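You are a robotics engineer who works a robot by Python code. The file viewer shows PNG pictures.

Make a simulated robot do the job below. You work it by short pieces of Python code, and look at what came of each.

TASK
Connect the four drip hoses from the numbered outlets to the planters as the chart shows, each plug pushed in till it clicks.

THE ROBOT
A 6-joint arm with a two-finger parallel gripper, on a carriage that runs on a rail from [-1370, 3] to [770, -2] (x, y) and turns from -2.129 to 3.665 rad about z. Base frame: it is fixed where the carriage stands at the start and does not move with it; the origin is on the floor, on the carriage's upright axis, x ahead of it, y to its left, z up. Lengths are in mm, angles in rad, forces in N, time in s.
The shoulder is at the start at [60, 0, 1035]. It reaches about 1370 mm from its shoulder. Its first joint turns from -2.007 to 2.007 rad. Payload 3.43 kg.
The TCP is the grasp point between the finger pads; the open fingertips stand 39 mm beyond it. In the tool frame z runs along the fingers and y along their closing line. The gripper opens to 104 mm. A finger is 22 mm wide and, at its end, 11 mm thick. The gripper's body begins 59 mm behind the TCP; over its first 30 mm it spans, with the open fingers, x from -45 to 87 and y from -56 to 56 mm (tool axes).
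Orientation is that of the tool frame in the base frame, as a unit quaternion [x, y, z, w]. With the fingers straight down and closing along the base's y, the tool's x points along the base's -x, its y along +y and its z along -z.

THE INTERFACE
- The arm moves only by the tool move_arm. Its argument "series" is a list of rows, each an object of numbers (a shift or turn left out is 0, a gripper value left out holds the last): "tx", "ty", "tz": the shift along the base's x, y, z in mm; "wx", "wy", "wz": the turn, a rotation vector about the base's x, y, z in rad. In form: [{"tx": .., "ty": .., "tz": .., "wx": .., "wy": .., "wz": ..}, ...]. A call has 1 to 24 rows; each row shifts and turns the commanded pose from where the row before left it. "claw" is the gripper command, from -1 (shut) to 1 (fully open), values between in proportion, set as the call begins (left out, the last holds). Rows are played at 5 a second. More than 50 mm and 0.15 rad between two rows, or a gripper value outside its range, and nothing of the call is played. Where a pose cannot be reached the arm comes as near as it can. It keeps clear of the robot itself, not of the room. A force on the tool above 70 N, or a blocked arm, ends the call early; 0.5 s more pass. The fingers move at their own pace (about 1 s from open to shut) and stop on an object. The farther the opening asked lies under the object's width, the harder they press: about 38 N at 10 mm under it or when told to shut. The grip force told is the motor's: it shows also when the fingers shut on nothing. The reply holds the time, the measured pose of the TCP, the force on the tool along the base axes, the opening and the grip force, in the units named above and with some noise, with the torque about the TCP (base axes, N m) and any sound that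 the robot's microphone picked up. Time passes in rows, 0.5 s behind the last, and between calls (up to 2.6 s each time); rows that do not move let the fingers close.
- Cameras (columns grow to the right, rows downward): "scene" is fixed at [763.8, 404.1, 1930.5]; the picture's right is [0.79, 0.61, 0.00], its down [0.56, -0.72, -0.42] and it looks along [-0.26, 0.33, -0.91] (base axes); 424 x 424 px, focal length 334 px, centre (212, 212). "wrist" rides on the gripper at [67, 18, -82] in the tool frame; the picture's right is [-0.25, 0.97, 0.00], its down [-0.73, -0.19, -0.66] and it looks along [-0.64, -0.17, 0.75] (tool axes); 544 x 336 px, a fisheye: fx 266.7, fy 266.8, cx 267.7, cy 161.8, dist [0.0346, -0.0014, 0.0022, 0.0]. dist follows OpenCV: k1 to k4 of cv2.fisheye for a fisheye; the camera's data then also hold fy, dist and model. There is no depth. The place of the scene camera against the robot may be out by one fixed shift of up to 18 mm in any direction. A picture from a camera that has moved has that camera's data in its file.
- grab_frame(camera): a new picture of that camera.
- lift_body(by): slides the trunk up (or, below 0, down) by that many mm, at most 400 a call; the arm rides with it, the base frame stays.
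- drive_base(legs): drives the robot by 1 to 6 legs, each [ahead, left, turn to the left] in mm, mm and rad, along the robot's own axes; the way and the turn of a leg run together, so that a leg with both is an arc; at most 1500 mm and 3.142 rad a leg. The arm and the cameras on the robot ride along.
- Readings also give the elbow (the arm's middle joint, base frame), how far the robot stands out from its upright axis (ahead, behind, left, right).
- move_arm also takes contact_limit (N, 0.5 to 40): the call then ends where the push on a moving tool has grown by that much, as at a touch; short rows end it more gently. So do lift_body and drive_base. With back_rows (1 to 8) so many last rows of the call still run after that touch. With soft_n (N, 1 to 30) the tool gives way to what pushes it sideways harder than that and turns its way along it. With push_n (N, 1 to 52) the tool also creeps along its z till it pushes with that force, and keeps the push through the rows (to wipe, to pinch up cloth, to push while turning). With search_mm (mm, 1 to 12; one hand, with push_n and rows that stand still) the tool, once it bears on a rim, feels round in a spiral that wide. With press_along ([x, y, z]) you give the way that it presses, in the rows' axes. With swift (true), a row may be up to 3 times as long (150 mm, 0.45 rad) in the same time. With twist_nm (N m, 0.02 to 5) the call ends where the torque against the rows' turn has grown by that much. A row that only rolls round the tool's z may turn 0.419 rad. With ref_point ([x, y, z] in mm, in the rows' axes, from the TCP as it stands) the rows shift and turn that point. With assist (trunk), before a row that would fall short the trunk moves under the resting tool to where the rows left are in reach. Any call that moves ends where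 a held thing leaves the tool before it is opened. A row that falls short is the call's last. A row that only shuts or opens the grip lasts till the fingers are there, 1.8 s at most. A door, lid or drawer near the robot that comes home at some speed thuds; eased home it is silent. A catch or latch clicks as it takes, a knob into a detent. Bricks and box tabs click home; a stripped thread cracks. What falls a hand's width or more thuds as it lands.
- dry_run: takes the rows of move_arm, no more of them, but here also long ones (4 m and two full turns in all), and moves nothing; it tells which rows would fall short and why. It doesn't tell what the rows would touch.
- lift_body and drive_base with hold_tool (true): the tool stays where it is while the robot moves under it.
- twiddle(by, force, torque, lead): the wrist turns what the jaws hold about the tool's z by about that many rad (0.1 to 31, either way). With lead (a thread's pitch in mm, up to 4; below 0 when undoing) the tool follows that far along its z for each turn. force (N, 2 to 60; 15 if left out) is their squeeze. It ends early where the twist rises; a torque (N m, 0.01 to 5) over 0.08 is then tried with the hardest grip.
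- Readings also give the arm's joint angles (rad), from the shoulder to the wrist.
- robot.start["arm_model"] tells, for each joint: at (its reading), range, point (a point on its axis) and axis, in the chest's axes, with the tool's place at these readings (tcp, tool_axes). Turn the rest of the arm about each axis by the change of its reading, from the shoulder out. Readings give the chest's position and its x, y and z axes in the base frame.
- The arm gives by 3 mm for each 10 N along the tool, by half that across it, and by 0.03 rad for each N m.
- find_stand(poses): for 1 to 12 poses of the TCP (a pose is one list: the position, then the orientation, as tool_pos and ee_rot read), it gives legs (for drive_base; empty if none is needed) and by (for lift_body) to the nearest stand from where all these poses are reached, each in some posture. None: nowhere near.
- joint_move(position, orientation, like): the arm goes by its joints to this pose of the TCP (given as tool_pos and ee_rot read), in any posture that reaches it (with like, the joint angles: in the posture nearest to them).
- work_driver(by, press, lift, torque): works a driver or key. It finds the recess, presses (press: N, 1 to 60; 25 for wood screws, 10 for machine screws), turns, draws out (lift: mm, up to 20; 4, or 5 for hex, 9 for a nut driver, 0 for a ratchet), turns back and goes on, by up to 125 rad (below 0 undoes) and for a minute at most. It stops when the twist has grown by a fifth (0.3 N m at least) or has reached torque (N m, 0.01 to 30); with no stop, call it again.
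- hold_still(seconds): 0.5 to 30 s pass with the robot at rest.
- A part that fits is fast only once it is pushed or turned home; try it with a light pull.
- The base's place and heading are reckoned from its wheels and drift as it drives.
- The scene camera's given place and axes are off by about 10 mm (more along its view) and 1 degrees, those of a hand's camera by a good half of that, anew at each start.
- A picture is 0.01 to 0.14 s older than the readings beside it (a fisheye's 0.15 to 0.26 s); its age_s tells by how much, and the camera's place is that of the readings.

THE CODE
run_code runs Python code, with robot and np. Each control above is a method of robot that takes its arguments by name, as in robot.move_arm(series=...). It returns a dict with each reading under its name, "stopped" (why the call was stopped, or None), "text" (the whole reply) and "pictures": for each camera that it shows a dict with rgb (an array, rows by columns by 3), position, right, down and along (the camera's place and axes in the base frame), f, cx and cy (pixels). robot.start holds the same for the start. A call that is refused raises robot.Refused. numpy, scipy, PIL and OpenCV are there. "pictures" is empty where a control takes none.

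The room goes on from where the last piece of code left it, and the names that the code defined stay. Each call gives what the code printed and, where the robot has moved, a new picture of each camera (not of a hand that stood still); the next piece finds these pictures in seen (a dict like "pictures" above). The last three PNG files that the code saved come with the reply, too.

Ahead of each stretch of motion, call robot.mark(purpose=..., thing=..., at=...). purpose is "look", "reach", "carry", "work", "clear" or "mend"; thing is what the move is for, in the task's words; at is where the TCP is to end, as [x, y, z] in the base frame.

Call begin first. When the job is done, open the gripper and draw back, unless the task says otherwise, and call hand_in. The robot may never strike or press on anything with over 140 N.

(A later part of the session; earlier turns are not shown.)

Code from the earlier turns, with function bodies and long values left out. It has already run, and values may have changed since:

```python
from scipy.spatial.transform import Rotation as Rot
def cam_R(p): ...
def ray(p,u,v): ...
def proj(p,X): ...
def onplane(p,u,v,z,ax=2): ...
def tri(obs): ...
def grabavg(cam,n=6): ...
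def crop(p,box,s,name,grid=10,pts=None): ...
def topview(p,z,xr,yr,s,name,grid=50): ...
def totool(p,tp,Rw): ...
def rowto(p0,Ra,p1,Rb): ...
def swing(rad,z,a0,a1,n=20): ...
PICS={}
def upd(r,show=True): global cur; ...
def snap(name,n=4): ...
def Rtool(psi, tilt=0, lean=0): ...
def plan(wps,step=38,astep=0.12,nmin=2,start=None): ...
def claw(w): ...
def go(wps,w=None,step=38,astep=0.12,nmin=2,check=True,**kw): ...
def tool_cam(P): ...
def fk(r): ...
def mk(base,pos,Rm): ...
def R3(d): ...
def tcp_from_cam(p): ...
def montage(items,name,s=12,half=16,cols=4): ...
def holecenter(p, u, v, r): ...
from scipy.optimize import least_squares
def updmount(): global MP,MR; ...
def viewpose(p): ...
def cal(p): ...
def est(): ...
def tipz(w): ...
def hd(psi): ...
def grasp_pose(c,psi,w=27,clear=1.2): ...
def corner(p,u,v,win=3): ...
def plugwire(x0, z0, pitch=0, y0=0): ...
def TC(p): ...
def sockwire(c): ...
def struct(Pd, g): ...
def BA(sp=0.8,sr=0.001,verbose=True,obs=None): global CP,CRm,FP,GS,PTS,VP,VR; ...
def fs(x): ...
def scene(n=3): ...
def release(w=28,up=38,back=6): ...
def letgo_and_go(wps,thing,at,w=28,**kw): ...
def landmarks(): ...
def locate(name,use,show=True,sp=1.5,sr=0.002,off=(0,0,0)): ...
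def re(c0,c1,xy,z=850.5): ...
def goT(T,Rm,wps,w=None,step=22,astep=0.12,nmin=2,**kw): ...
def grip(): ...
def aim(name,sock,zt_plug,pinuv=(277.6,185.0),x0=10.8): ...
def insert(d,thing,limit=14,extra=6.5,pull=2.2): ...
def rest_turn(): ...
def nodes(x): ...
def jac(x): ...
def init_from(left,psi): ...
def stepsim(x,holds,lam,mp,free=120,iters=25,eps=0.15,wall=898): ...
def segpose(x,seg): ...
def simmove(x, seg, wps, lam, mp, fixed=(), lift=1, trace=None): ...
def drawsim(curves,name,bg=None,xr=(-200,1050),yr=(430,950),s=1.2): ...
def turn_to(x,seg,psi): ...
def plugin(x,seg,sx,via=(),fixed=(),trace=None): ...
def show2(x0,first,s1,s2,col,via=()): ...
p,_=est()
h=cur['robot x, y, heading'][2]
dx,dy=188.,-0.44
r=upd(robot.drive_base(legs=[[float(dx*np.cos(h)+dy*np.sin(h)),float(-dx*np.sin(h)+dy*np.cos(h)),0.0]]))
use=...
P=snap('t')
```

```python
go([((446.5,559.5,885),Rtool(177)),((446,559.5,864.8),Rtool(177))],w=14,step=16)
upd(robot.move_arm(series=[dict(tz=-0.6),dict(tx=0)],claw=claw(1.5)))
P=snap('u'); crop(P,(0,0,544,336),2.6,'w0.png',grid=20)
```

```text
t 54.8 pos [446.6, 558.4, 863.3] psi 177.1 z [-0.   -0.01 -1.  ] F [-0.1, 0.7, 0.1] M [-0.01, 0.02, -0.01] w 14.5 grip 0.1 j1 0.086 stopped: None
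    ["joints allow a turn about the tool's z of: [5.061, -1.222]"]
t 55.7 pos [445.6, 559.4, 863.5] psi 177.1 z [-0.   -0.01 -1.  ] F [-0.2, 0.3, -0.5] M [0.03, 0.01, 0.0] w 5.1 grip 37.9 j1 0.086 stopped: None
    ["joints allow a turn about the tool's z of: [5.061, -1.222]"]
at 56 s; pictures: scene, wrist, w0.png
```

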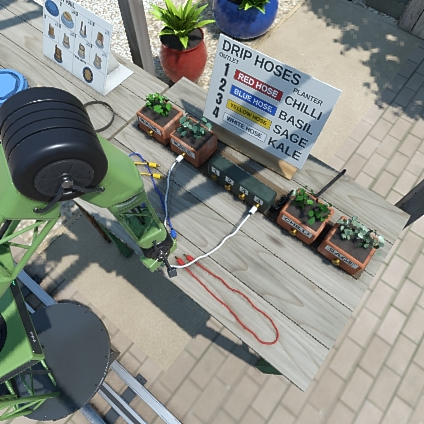

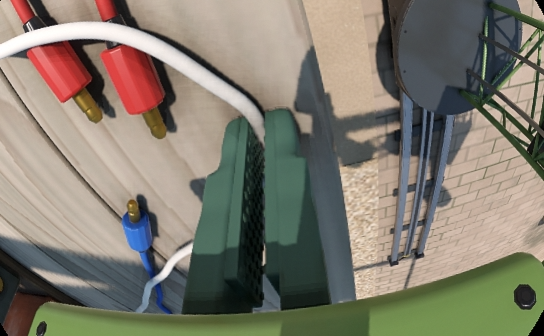

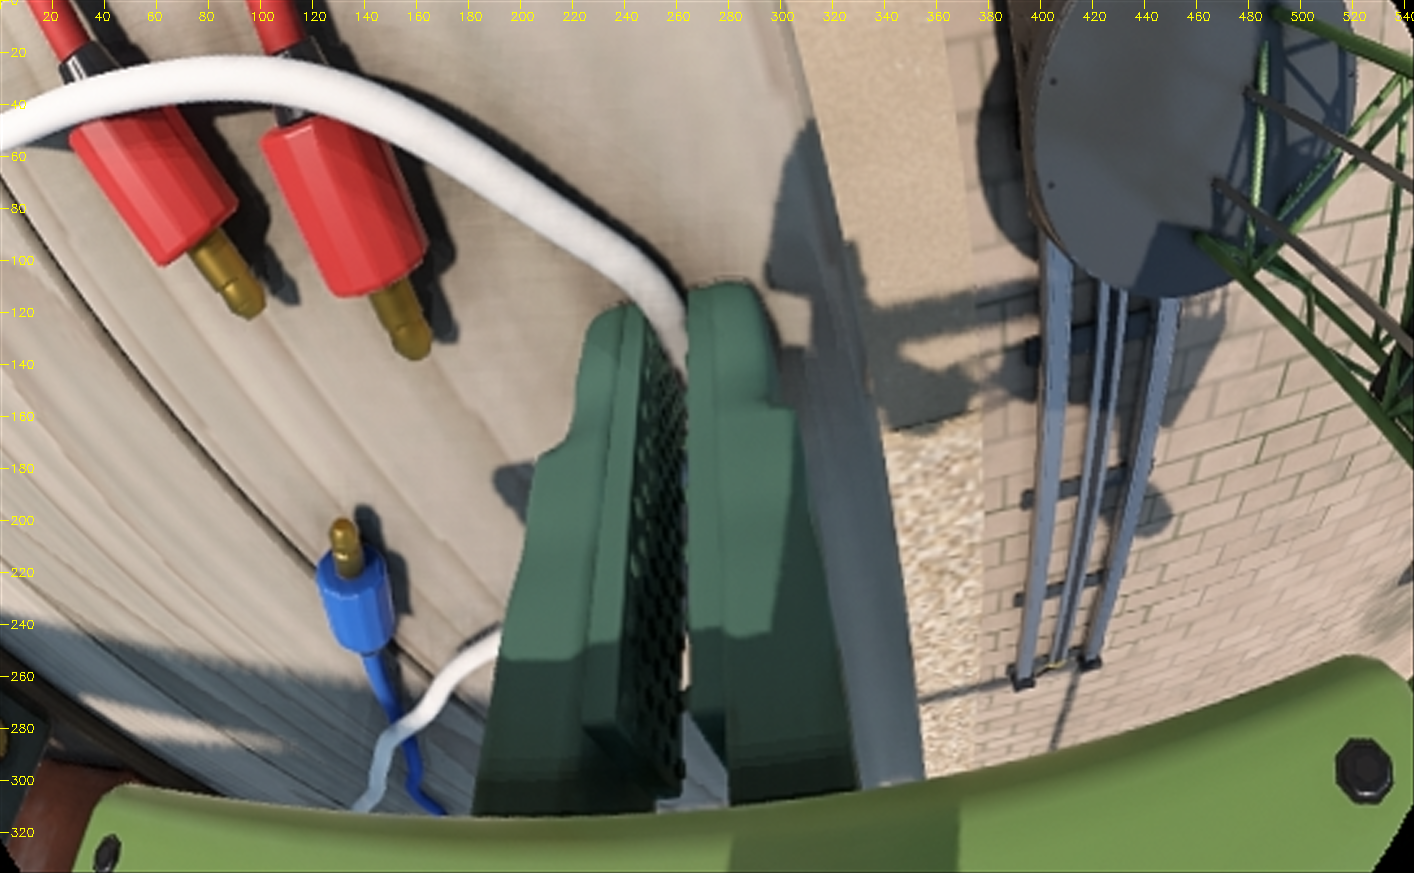

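```python
p,R=est(); Hh=p+R.as_matrix()[:,2]*16
def viaH(dH,Rr_): return (Hh+dH-Rr_.as_matrix()[:,2]*16,Rr_)
w=[viaH(np.array([0,0,6.]),Rtool(177,-10)),viaH(np.array([-34,9,6.]),Rtool(173,-10)),viaH(np.array([-62,20,1.5]),Rtool(168,-2))]
robot.mark(purpose='carry',thing='white hose off the red plugs',at=[float(x) for x in w[-1][0]])
go(w,step=11,astep=0.07)
P=snap('v'); crop(P,(0,0,544,336),2.6,'w0.png',grid=20)
topview(scene(),850,(-150,1000),(480,950),1.3,'top.png')
```

```text
Traceback (most recent call last):
  File "code52", line 6, in <module>
    go(w,step=11,astep=0.07)
    ~~^^^^^^^^^^^^^^^^^^^^^^
  File "code13", line 29, in go
    if 'every row' not in t: raise RuntimeError(t)
                             ^^^^^^^^^^^^^^^^^^^^^
RuntimeError: would fall short: row 9, 10 (row 9: the arm can't take that pose from this posture; short by 6.0 mm and 0.035 rad; another posture of the arm reaches the last pose; with assist the robot looks for a place from which the rows are in reach)
at 56 s; pictures: scene, wrist
```

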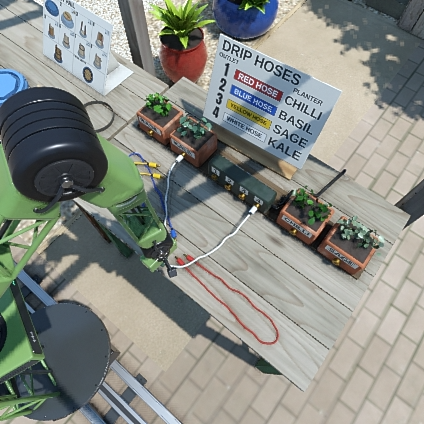

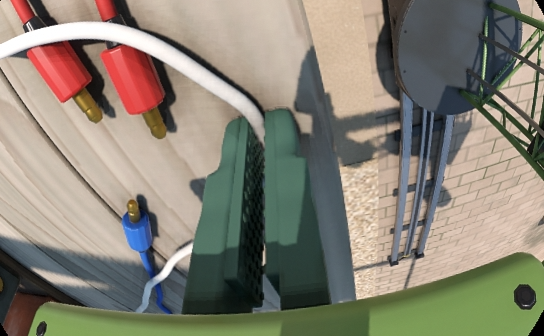

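```python
print(cur['joint angles'])
def ik(pos,Rr_,q0):
    r=dict(cur)
    def f(q):
        r['joint angles']=[q[0],q[1],0,q[2],q[3],q[4],q[5]]; X,A=fk(r)
        return np.r_[X-pos,Rot.from_matrix(A@Rr_.as_matrix().T).as_rotvec()*300]
    return least_squares(f,q0).x
def jpath(rows):
    p,R=est(); q=np.array(cur['joint angles'])[[0,1,3,4,5,6]]; out=[]
    for r in rows:
        p=p+[r.get(k,0) for k in ('tx','ty','tz')]; R=Rot.from_rotvec([r.get(k,0) for k in ('wx','wy','wz')])*R
        q=ik(p,R,q); out.append(q)
    return np.array(out)
print(jpath(plan(w,11,0.07)).round(2))
w2=[viaH(np.array([0,0,6.]),Rtool(177,-10,3)),viaH(np.array([-34,9,6.]),Rtool(173,-10,5)),viaH(np.array([-62,20,2.5]),Rtool(168,-6,6))]
rows=plan(w2,11,0.07); print(jpath(rows).round(2)); print(robot.dry_run(series=rows)['text'])
```

```text
[0.086, 0.7, 0.0, 2.374, -0.045, 0.077, -1.913]
[[ 0.08  0.7   2.38 -0.36  0.07 -1.59]
 [ 0.06  0.69  2.39 -1.    0.08 -0.94]
 [ 0.04  0.69  2.4  -1.48  0.13 -0.43]
 [ 0.02  0.69  2.41 -1.63  0.17 -0.25]
 [ 0.    0.69  2.41 -1.6   0.17 -0.25]
 [-0.02  0.69  2.41 -1.56  0.17 -0.25]
 [-0.04  0.69  2.41 -1.52  0.17 -0.25]
 [-0.05  0.69  2.4  -1.38  0.14 -0.35]
 [-0.05  0.69  2.4  -1.13  0.1  -0.57]
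 [-0.04  0.69  2.39 -0.82  0.07 -0.86]
 [-0.04  0.69  2.39 -0.57  0.06 -1.1 ]]
[[ 0.08  0.7   2.38 -0.35  0.08 -1.6 ]
 [ 0.06  0.69  2.38 -0.8   0.1  -1.13]
 [ 0.03  0.69  2.38 -1.13  0.15 -0.78]
 [ 0.01  0.69  2.38 -1.22  0.19 -0.65]
 [-0.    0.69  2.38 -1.14  0.2  -0.7 ]
 [-0.03  0.7   2.37 -1.05  0.22 -0.75]
 [-0.05  0.7   2.37 -0.97  0.23 -0.79]
 [-0.06  0.7   2.36 -0.83  0.23 -0.89]
 [-0.07  0.7   2.35 -0.68  0.22 -1.  ]
 [-0.07  0.7   2.34 -0.58  0.22 -1.07]
 [-0.08  0.7   2.34 -0.52  0.22 -1.12]]
every row is in reach
at 56 s; pictures: scene, wrist
```

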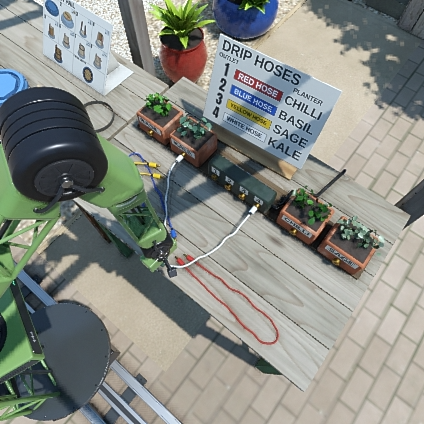

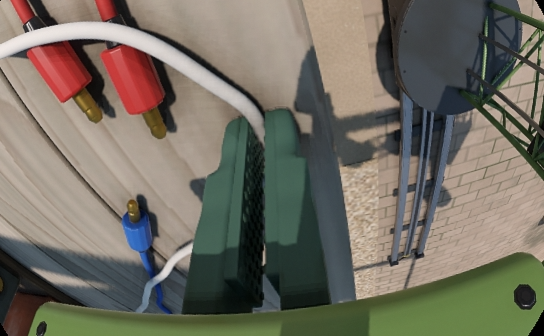

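```python
w2=[viaH(np.array([0,0,6.]),Rtool(177,-9,4)),viaH(np.array([-34,9,6.]),Rtool(173,-9,5)),viaH(np.array([-62,20,2.5]),Rtool(168,-6,6))]
robot.mark(purpose='carry',thing='white hose off the red plugs',at=[float(x) for x in w2[-1][0]])
go(w2,step=11,astep=0.05)
P=snap('v'); crop(P,(0,0,544,336),2.6,'w0.png',grid=20)
topview(scene(),850,(-150,1000),(480,950),1.3,'top.png')
```

```text
t 59.2 pos [380.5, 580.5, 865.4] psi 167.3 z [ 0.078 -0.117 -0.99 ] F [0.8, 0.6, -0.1] M [0.0, -0.01, -0.03] w 5.1 grip 38.0 j1 -0.079 stopped: None
    ["joints allow a turn about the tool's z of: [4.014, -1.92]"]
at 59 s; pictures: scene, wrist, w0.png, top.png
```

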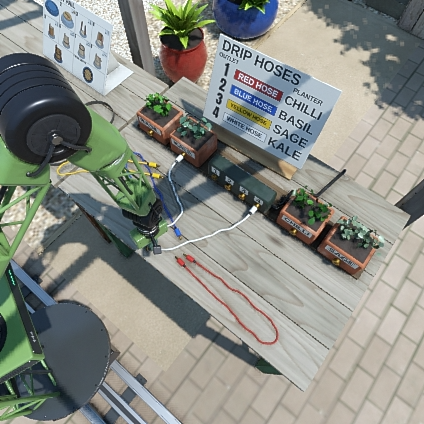

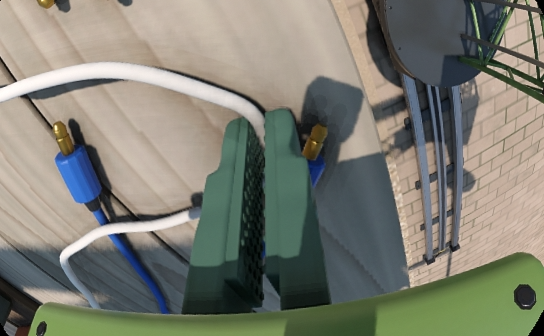

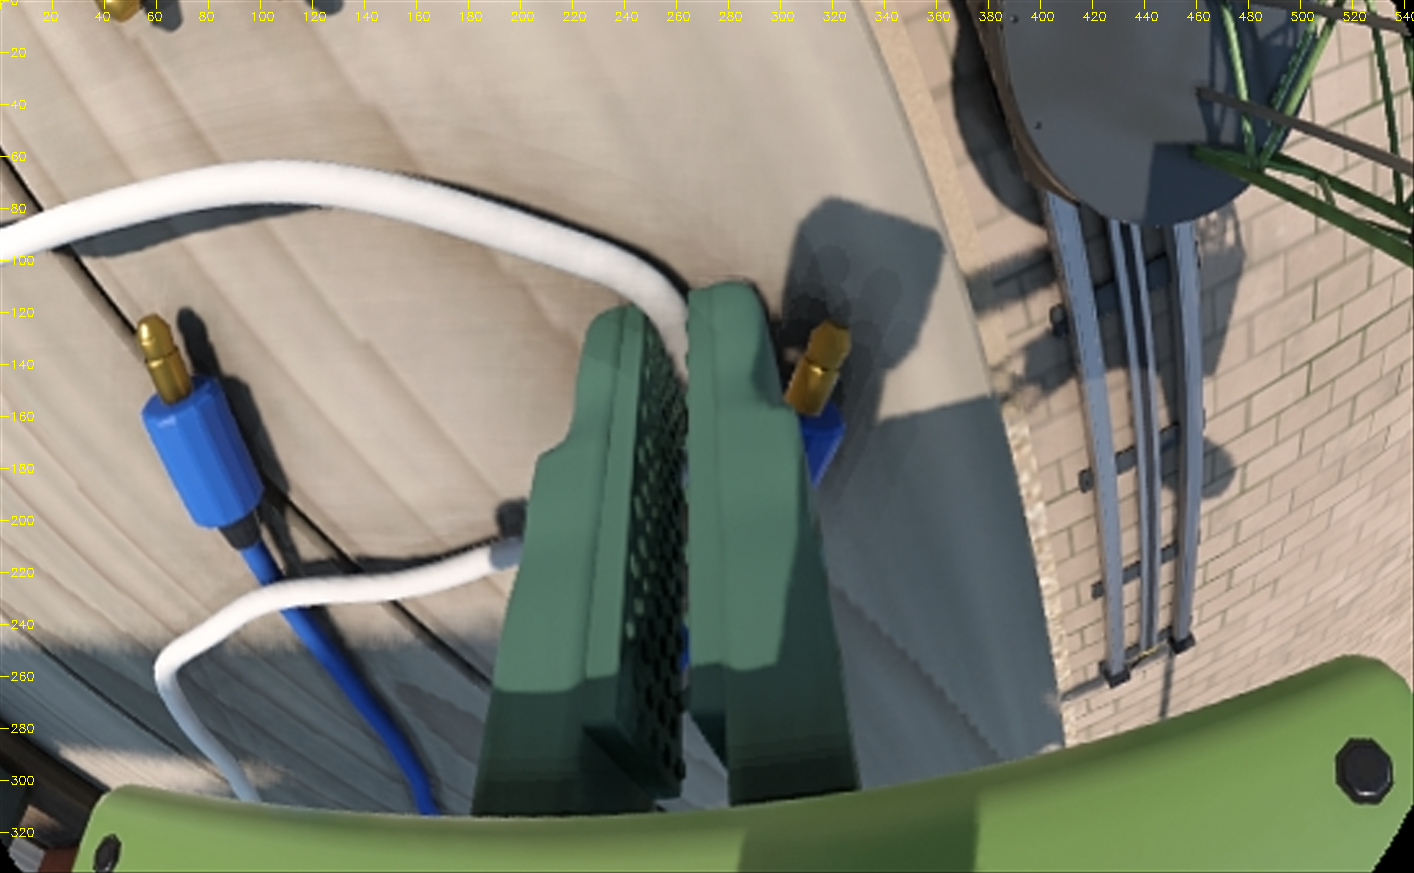

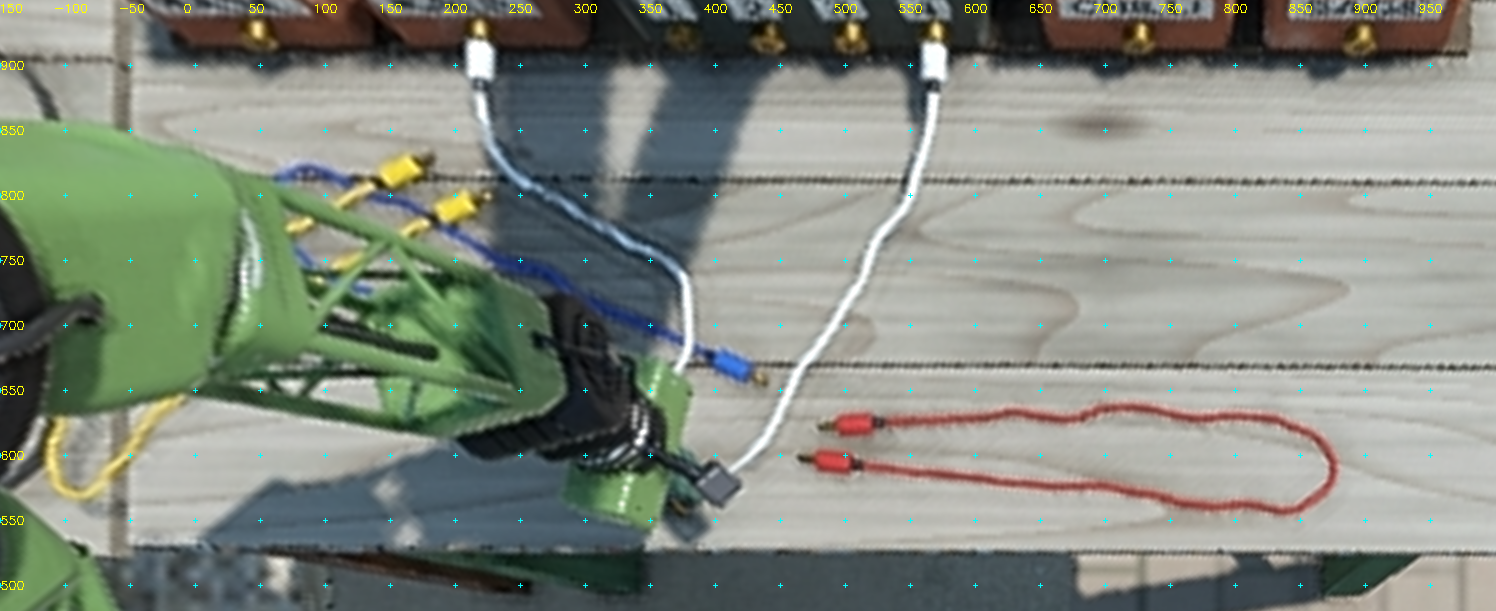

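```python
p,R=est()
robot.mark(purpose='clear',thing='white hose',at=[float(p[0]),float(p[1]+3),float(p[2]+26)])
upd(robot.move_arm(series=[dict(tx=0),dict(tz=10,ty=1),dict(tz=16,ty=2,tx=2)],claw=claw(12)))
g=np.array([511,624.5,866.])
robot.mark(purpose='reach',thing='red hose plug',at=[float(x) for x in g])
rows=plan([((440,605,915),Rtool(175,-3,3)),(g+[0,0,42],Rtool(184))],step=24,astep=0.05); print(jpath(rows).round(2)[:,3:].tolist())
go([((440,605,915),Rtool(175,-3,3)),(g+[0,0,42],Rtool(184))],w=23,step=24,astep=0.05)
P=snap('w'); crop(P,(0,0,544,336),2.6,'w0.png',grid=20)
topview(cal(P),850.4,(420,560),(555,670),9,'ta.png',grid=10)
topview(scene(),850,(-150,1000),(480,950),1.3,'top.png')
```

```text
t 60.5 pos [384.4, 583.7, 891.9] psi 167.3 z [ 0.078 -0.117 -0.99 ] F [0.2, -1.0, -0.6] M [0.0, -0.01, -0.02] w 11.9 grip 0.3 j1 -0.075 stopped: None
    ["joints allow a turn about the tool's z of: [4.189, -1.745]"]
[[-0.4, 0.27, -1.27], [-0.35, 0.28, -1.37], [-0.29, 0.29, -1.49], [-0.24, 0.29, -1.62], [-0.18, 0.29, -1.74], [-0.13, 0.29, -1.86], [-0.07, 0.29, -1.99], [-0.02, 0.3, -2.08], [0.0, 0.3, -2.13]]
t 62.7 pos [510.1, 624.9, 906.1] psi -175.9 z [ 0.004 -0.004 -1.   ] F [0.8, -0.3, 0.7] M [-0.03, 0.05, -0.05] w 23.3 grip 0.3 j1 0.131 stopped: None
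    ["joints allow a turn about the tool's z of: [5.061, -0.873]"]
at 63 s; pictures: scene, wrist, w0.png, ta.png, top.png
```

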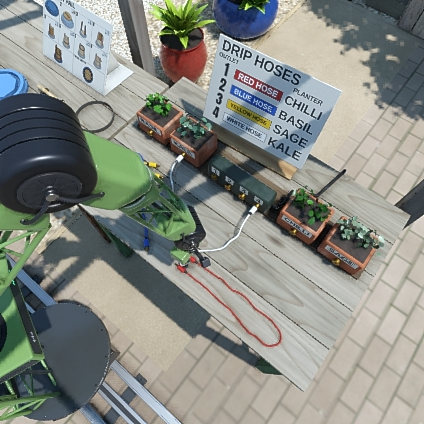

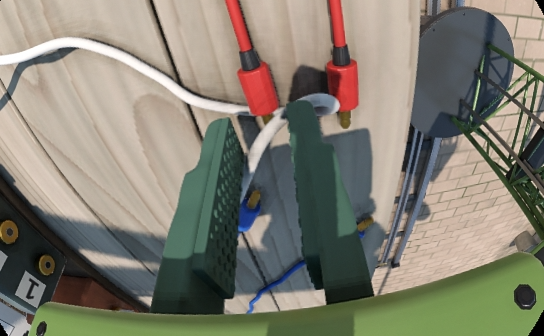

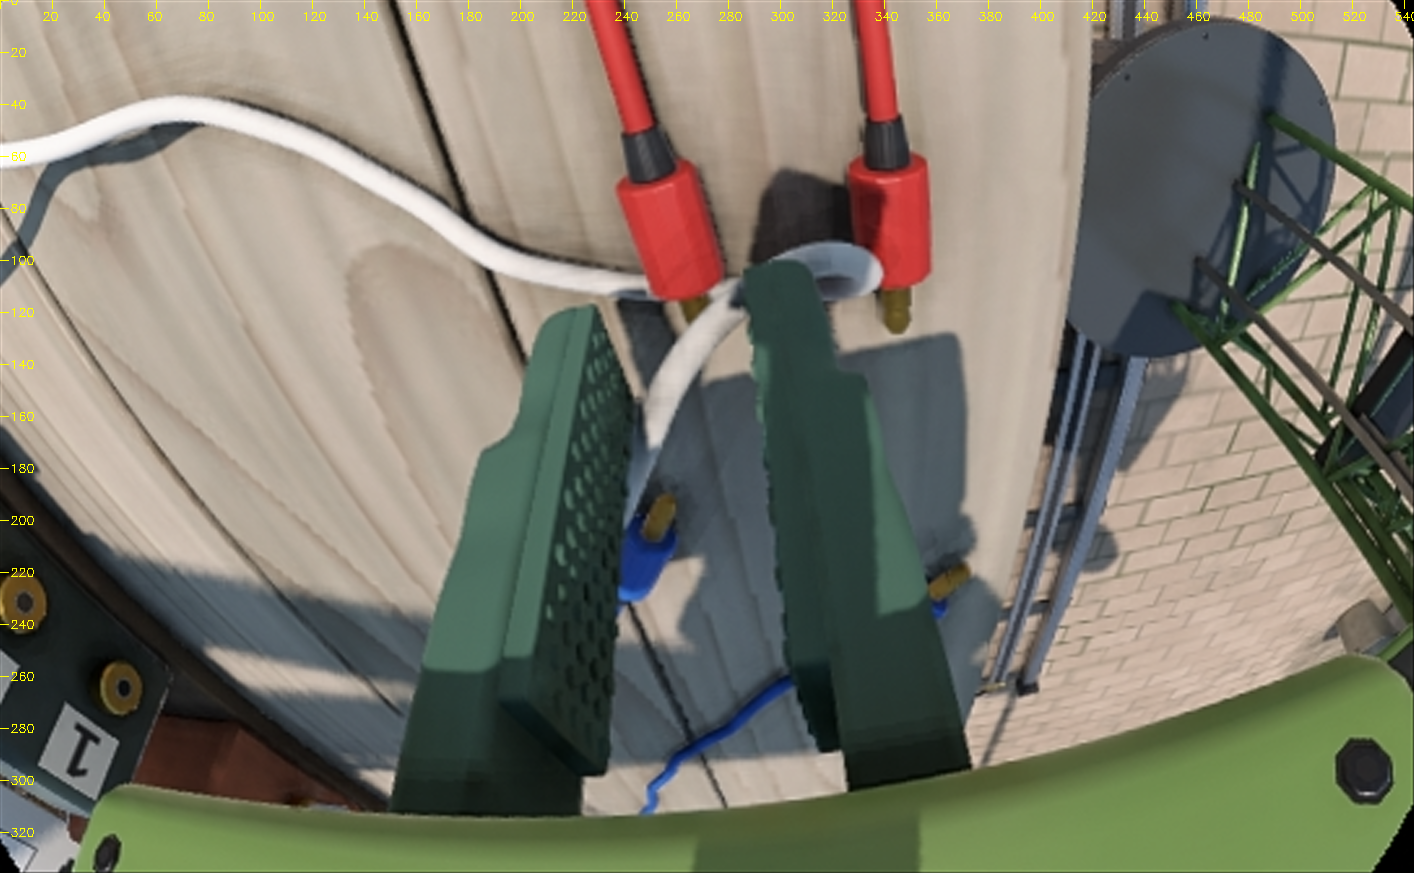

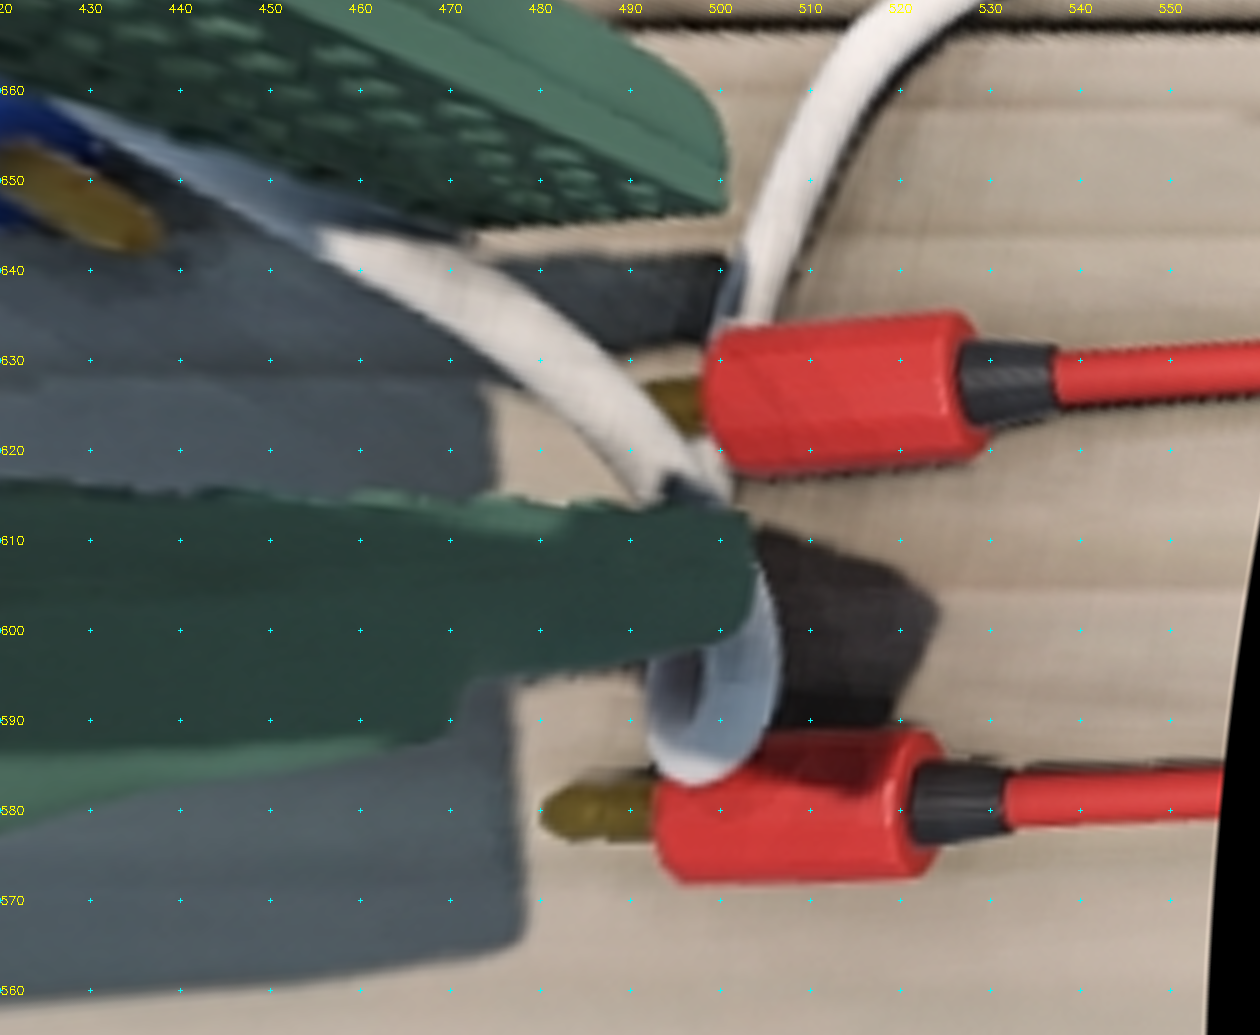

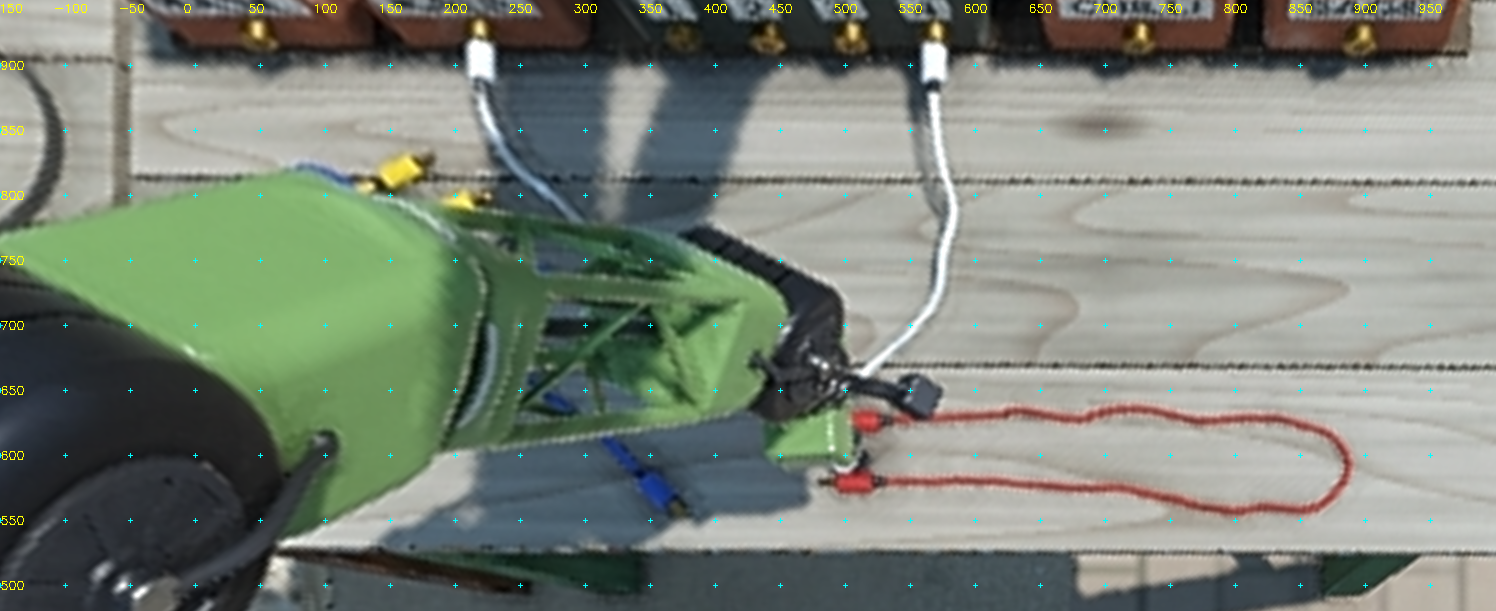

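```python
S=scene(6); crop(S,(135,205,245,300),12,'s1.png',grid=10,pts=proj(S,[[510,625,883],[510,602,883]]))
P=snap('w',8); crop(P,(200,50,380,260),7,'w0.png',grid=10)
r=upd(robot.hold_still(seconds=0.5))
```

```text
t 63.6 pos [509.8, 624.7, 906.2] psi -175.9 z [ 0.004 -0.004 -1.   ] F [-1.2, 0.0, 0.7] M [-0.02, 0.01, -0.03] w 23.3 grip 0.6 j1 0.131 stopped: None
    ['mean force: [-0.64, 0.31, 1.35]']
at 64 s; pictures: scene, wrist, s1.png, w0.png
```

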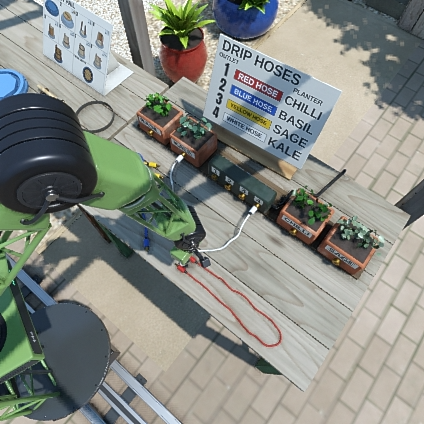

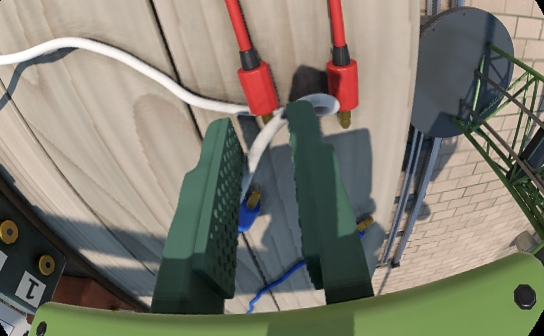

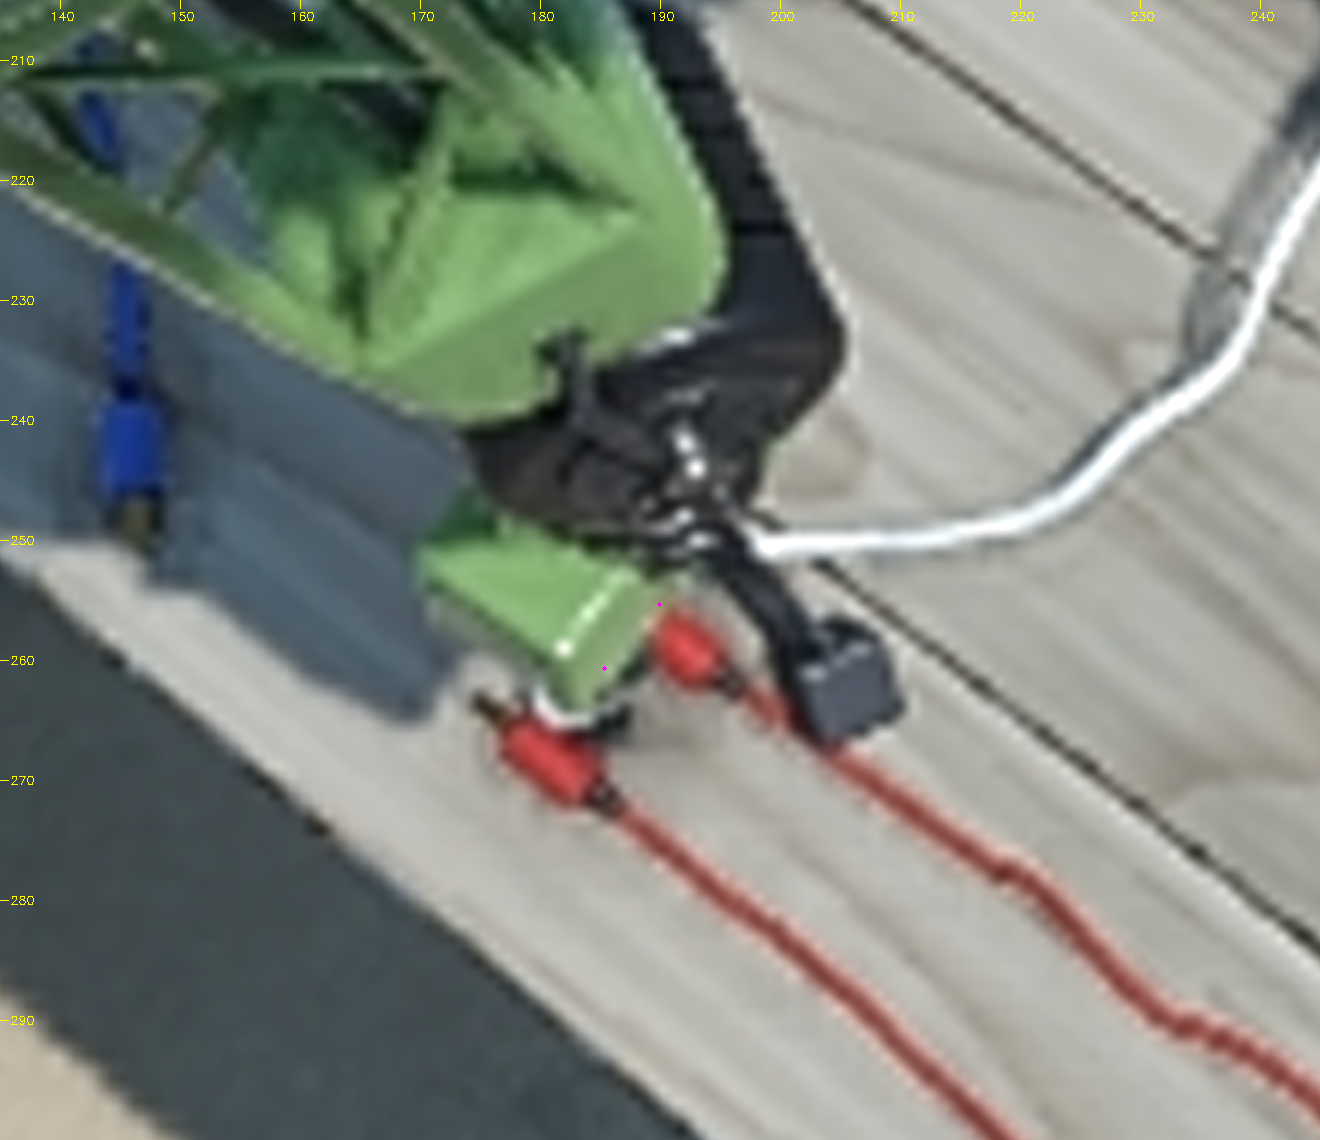

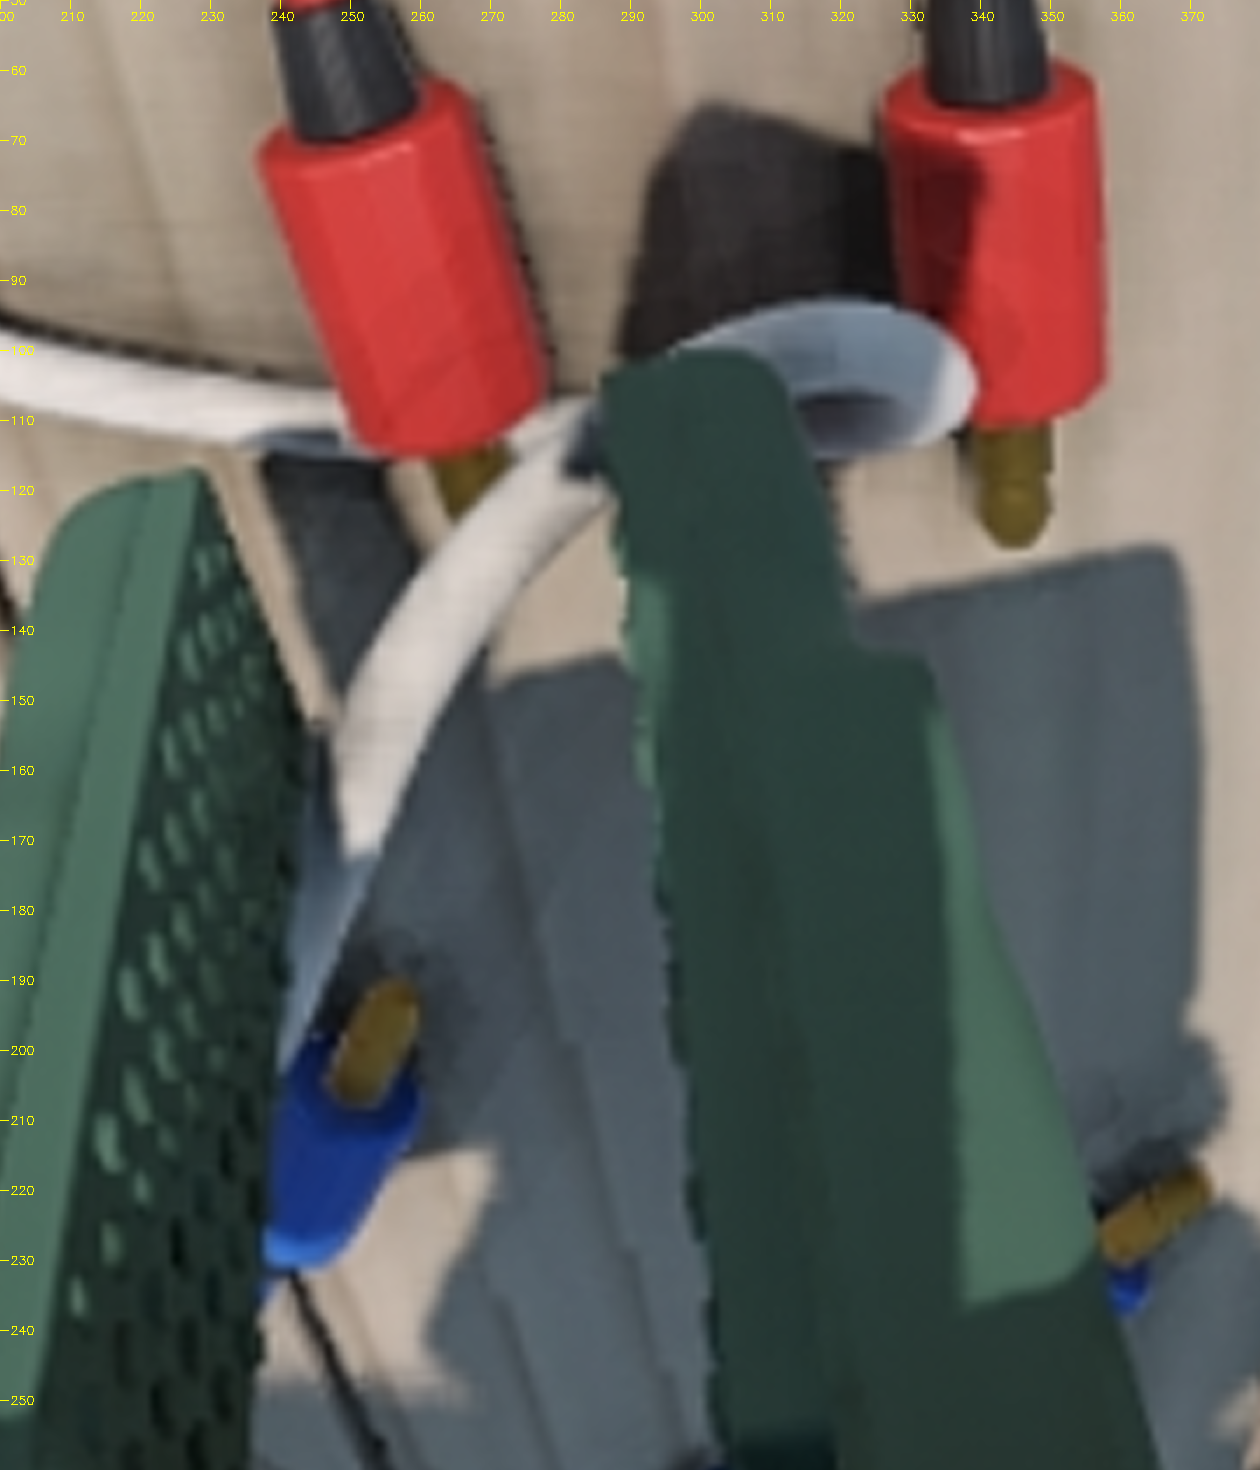

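```python
p,R=est()
robot.mark(purpose='mend',thing='white hose caught under a fingertip',at=[float(p[0]-30),float(p[1]),float(p[2]+32)])
go([(p+[-18,0,8],R),(p+[-30,0,32],R)],w=26,step=9)
P=snap('x'); crop(P,(0,0,544,336),2.6,'w0.png',grid=20)
topview(cal(P),850.4,(400,560),(545,680),8,'ta.png',grid=10)
topview(scene(),850,(-150,1000),(480,950),1.3,'top.png')
```

```text
t 65.5 pos [479.4, 624.8, 939.8] psi -175.9 z [ 0.004 -0.004 -1.   ] F [-1.6, 0.1, 0.0] M [0.0, 0.01, 0.0] w 26.6 grip 0.1 j1 0.089 stopped: None
    ["joints allow a turn about the tool's z of: [5.061, -0.873]"]
at 66 s; pictures: scene, wrist, w0.png, ta.png, top.png
```

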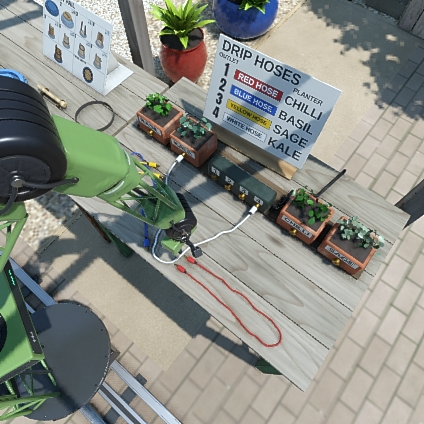

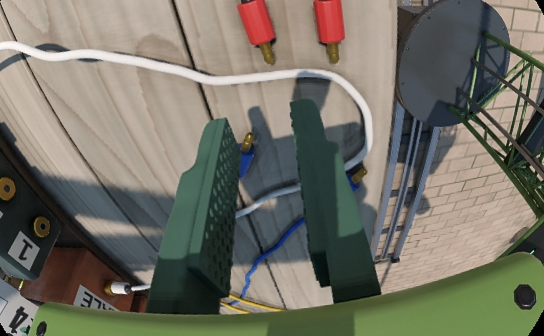

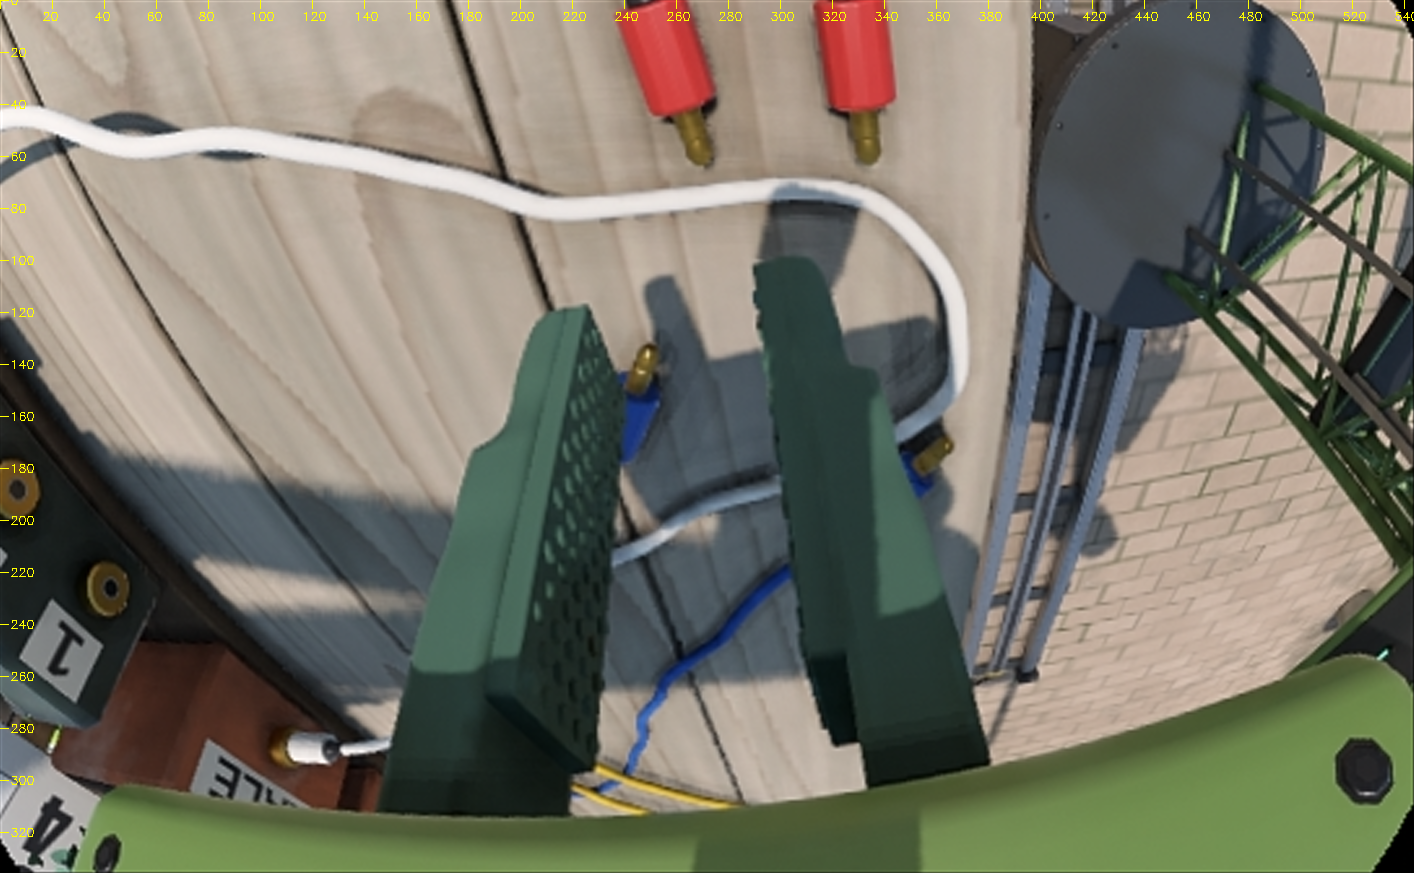

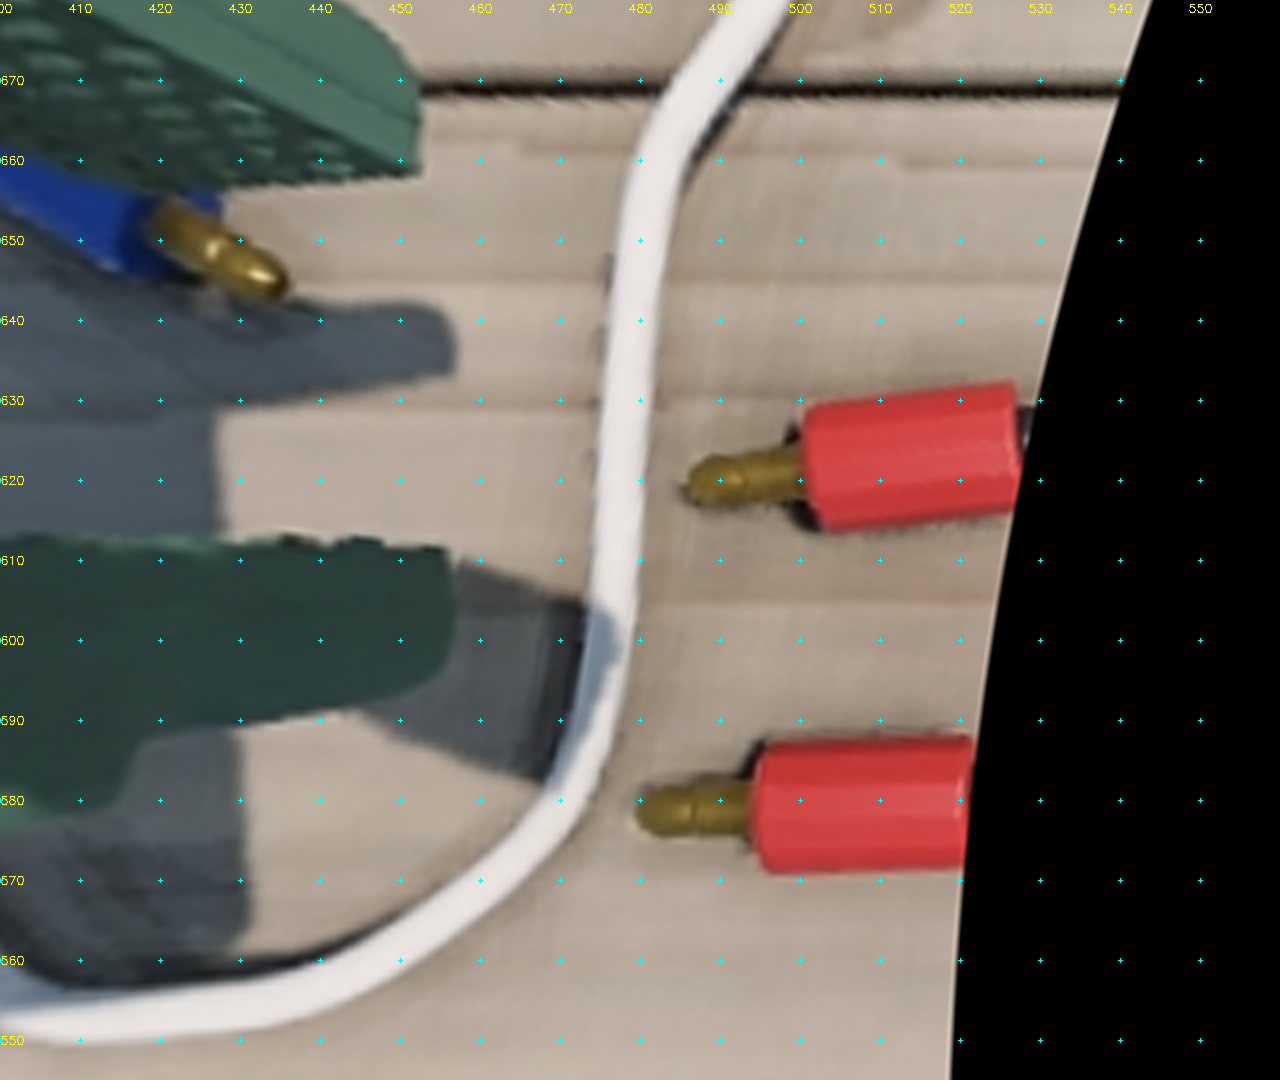

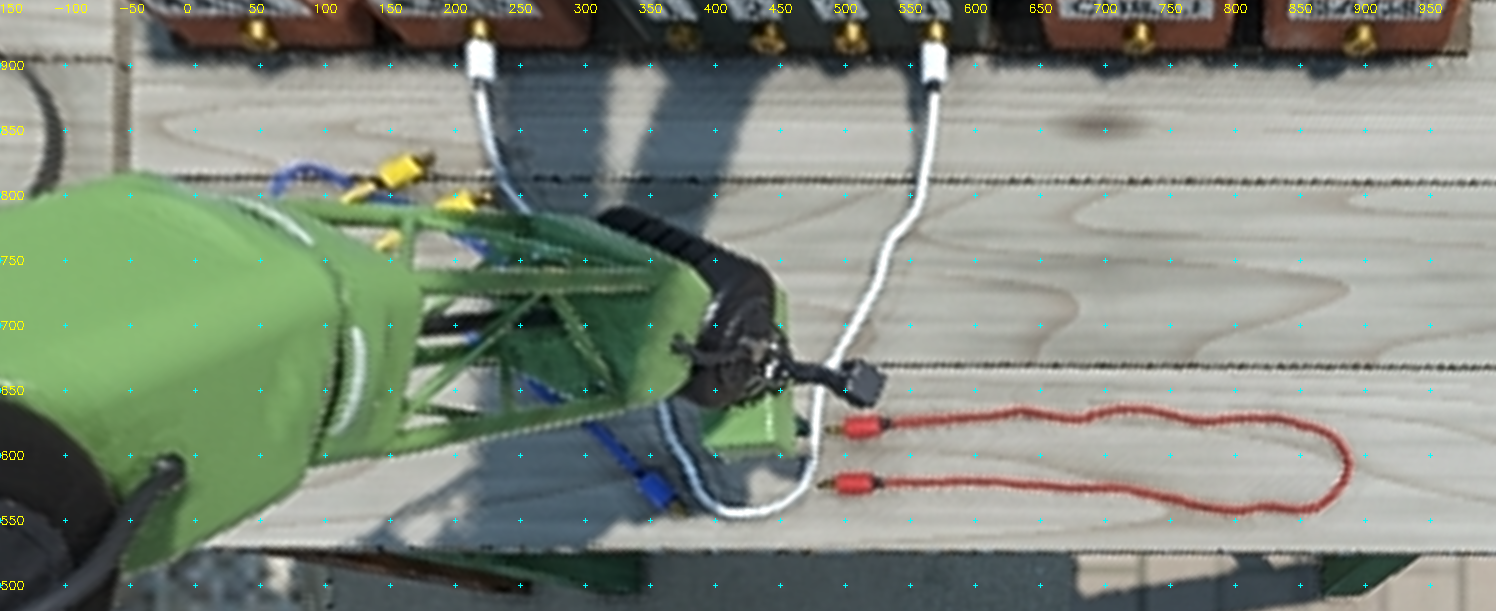

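```python
T=locate('x',['o1','1bp','1bm','1tp','1tm','Kbp'],show=False)
def plug_from(name,rear,tip):
    P=PICS[name]; c0=cal(P); c1=P.get('cal',c0)
    a=re(c0,c1,rear,850.4); b=re(c0,c1,tip,850.4); psi=np.degrees(np.arctan2(*(b-a)[[1,0]])); c=(a+13*hd(psi)+b-29.5*hd(psi))/2
    print('centre',c.round(1),'psi %.1f'%psi,'len %.1f'%np.linalg.norm(b-a)); return c,psi
ctr,psi=plug_from('x',(527.2,624.2),(485.3,619.5))
g=np.r_[(ctr-2*hd(psi))[:2],866.8]
robot.mark(purpose='reach',thing='red hose plug',at=[float(x) for x in g])
P=PICS['x']
goT(P['T'],P['R'],[(g+[0,0,24],Rtool(psi)),(g,Rtool(psi))],step=18)
grip()
P=snap('y'); crop(P,(0,0,544,336),2.6,'w0.png',grid=20); crop(P,(200,60,340,220),6,'w1.png',grid=10)
```

```text
TCP [480.1 625.1 940.5] vs readings [ 0.3 -0.1  0.7] sd [0.74 1.09 0.67] rot deg [ 0.02 -0.04  0.  ] res {'o1': (-0.0, -0.2), '1bp': (0.0, 0.0), '1bm': (0.1, 0.1), '1tp': (-0.3, 0.1), '1tm': (-0.0, 0.3), 'Kbp': (0.1, -0.5)}
centre [514.6 622.7 850.4] psi -173.6 len 42.3
t 67.6 pos [516.7, 622.6, 867.0] psi -174.0 z [-0.004  0.002 -1.   ] F [0.4, -0.5, -0.2] M [0.01, 0.06, 0.01] w 26.6 grip 0.0 j1 0.147 stopped: None
    ["joints allow a turn about the tool's z of: [5.236, -0.873]"]
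t 68.3 pos [516.6, 622.7, 866.9] psi -173.5 z [-0.002  0.002 -1.   ] F [0.5, 0.1, 0.0] M [-0.04, -0.01, 0.03] w 16.7 grip 37.4 j1 0.147 stopped: None
    ['mean force: [-0.01, -0.12, -0.14]', "joints allow a turn about the tool's z of: [5.236, -0.873]"]
at 68 s; pictures: scene, wrist, w0.png, w1.png
```

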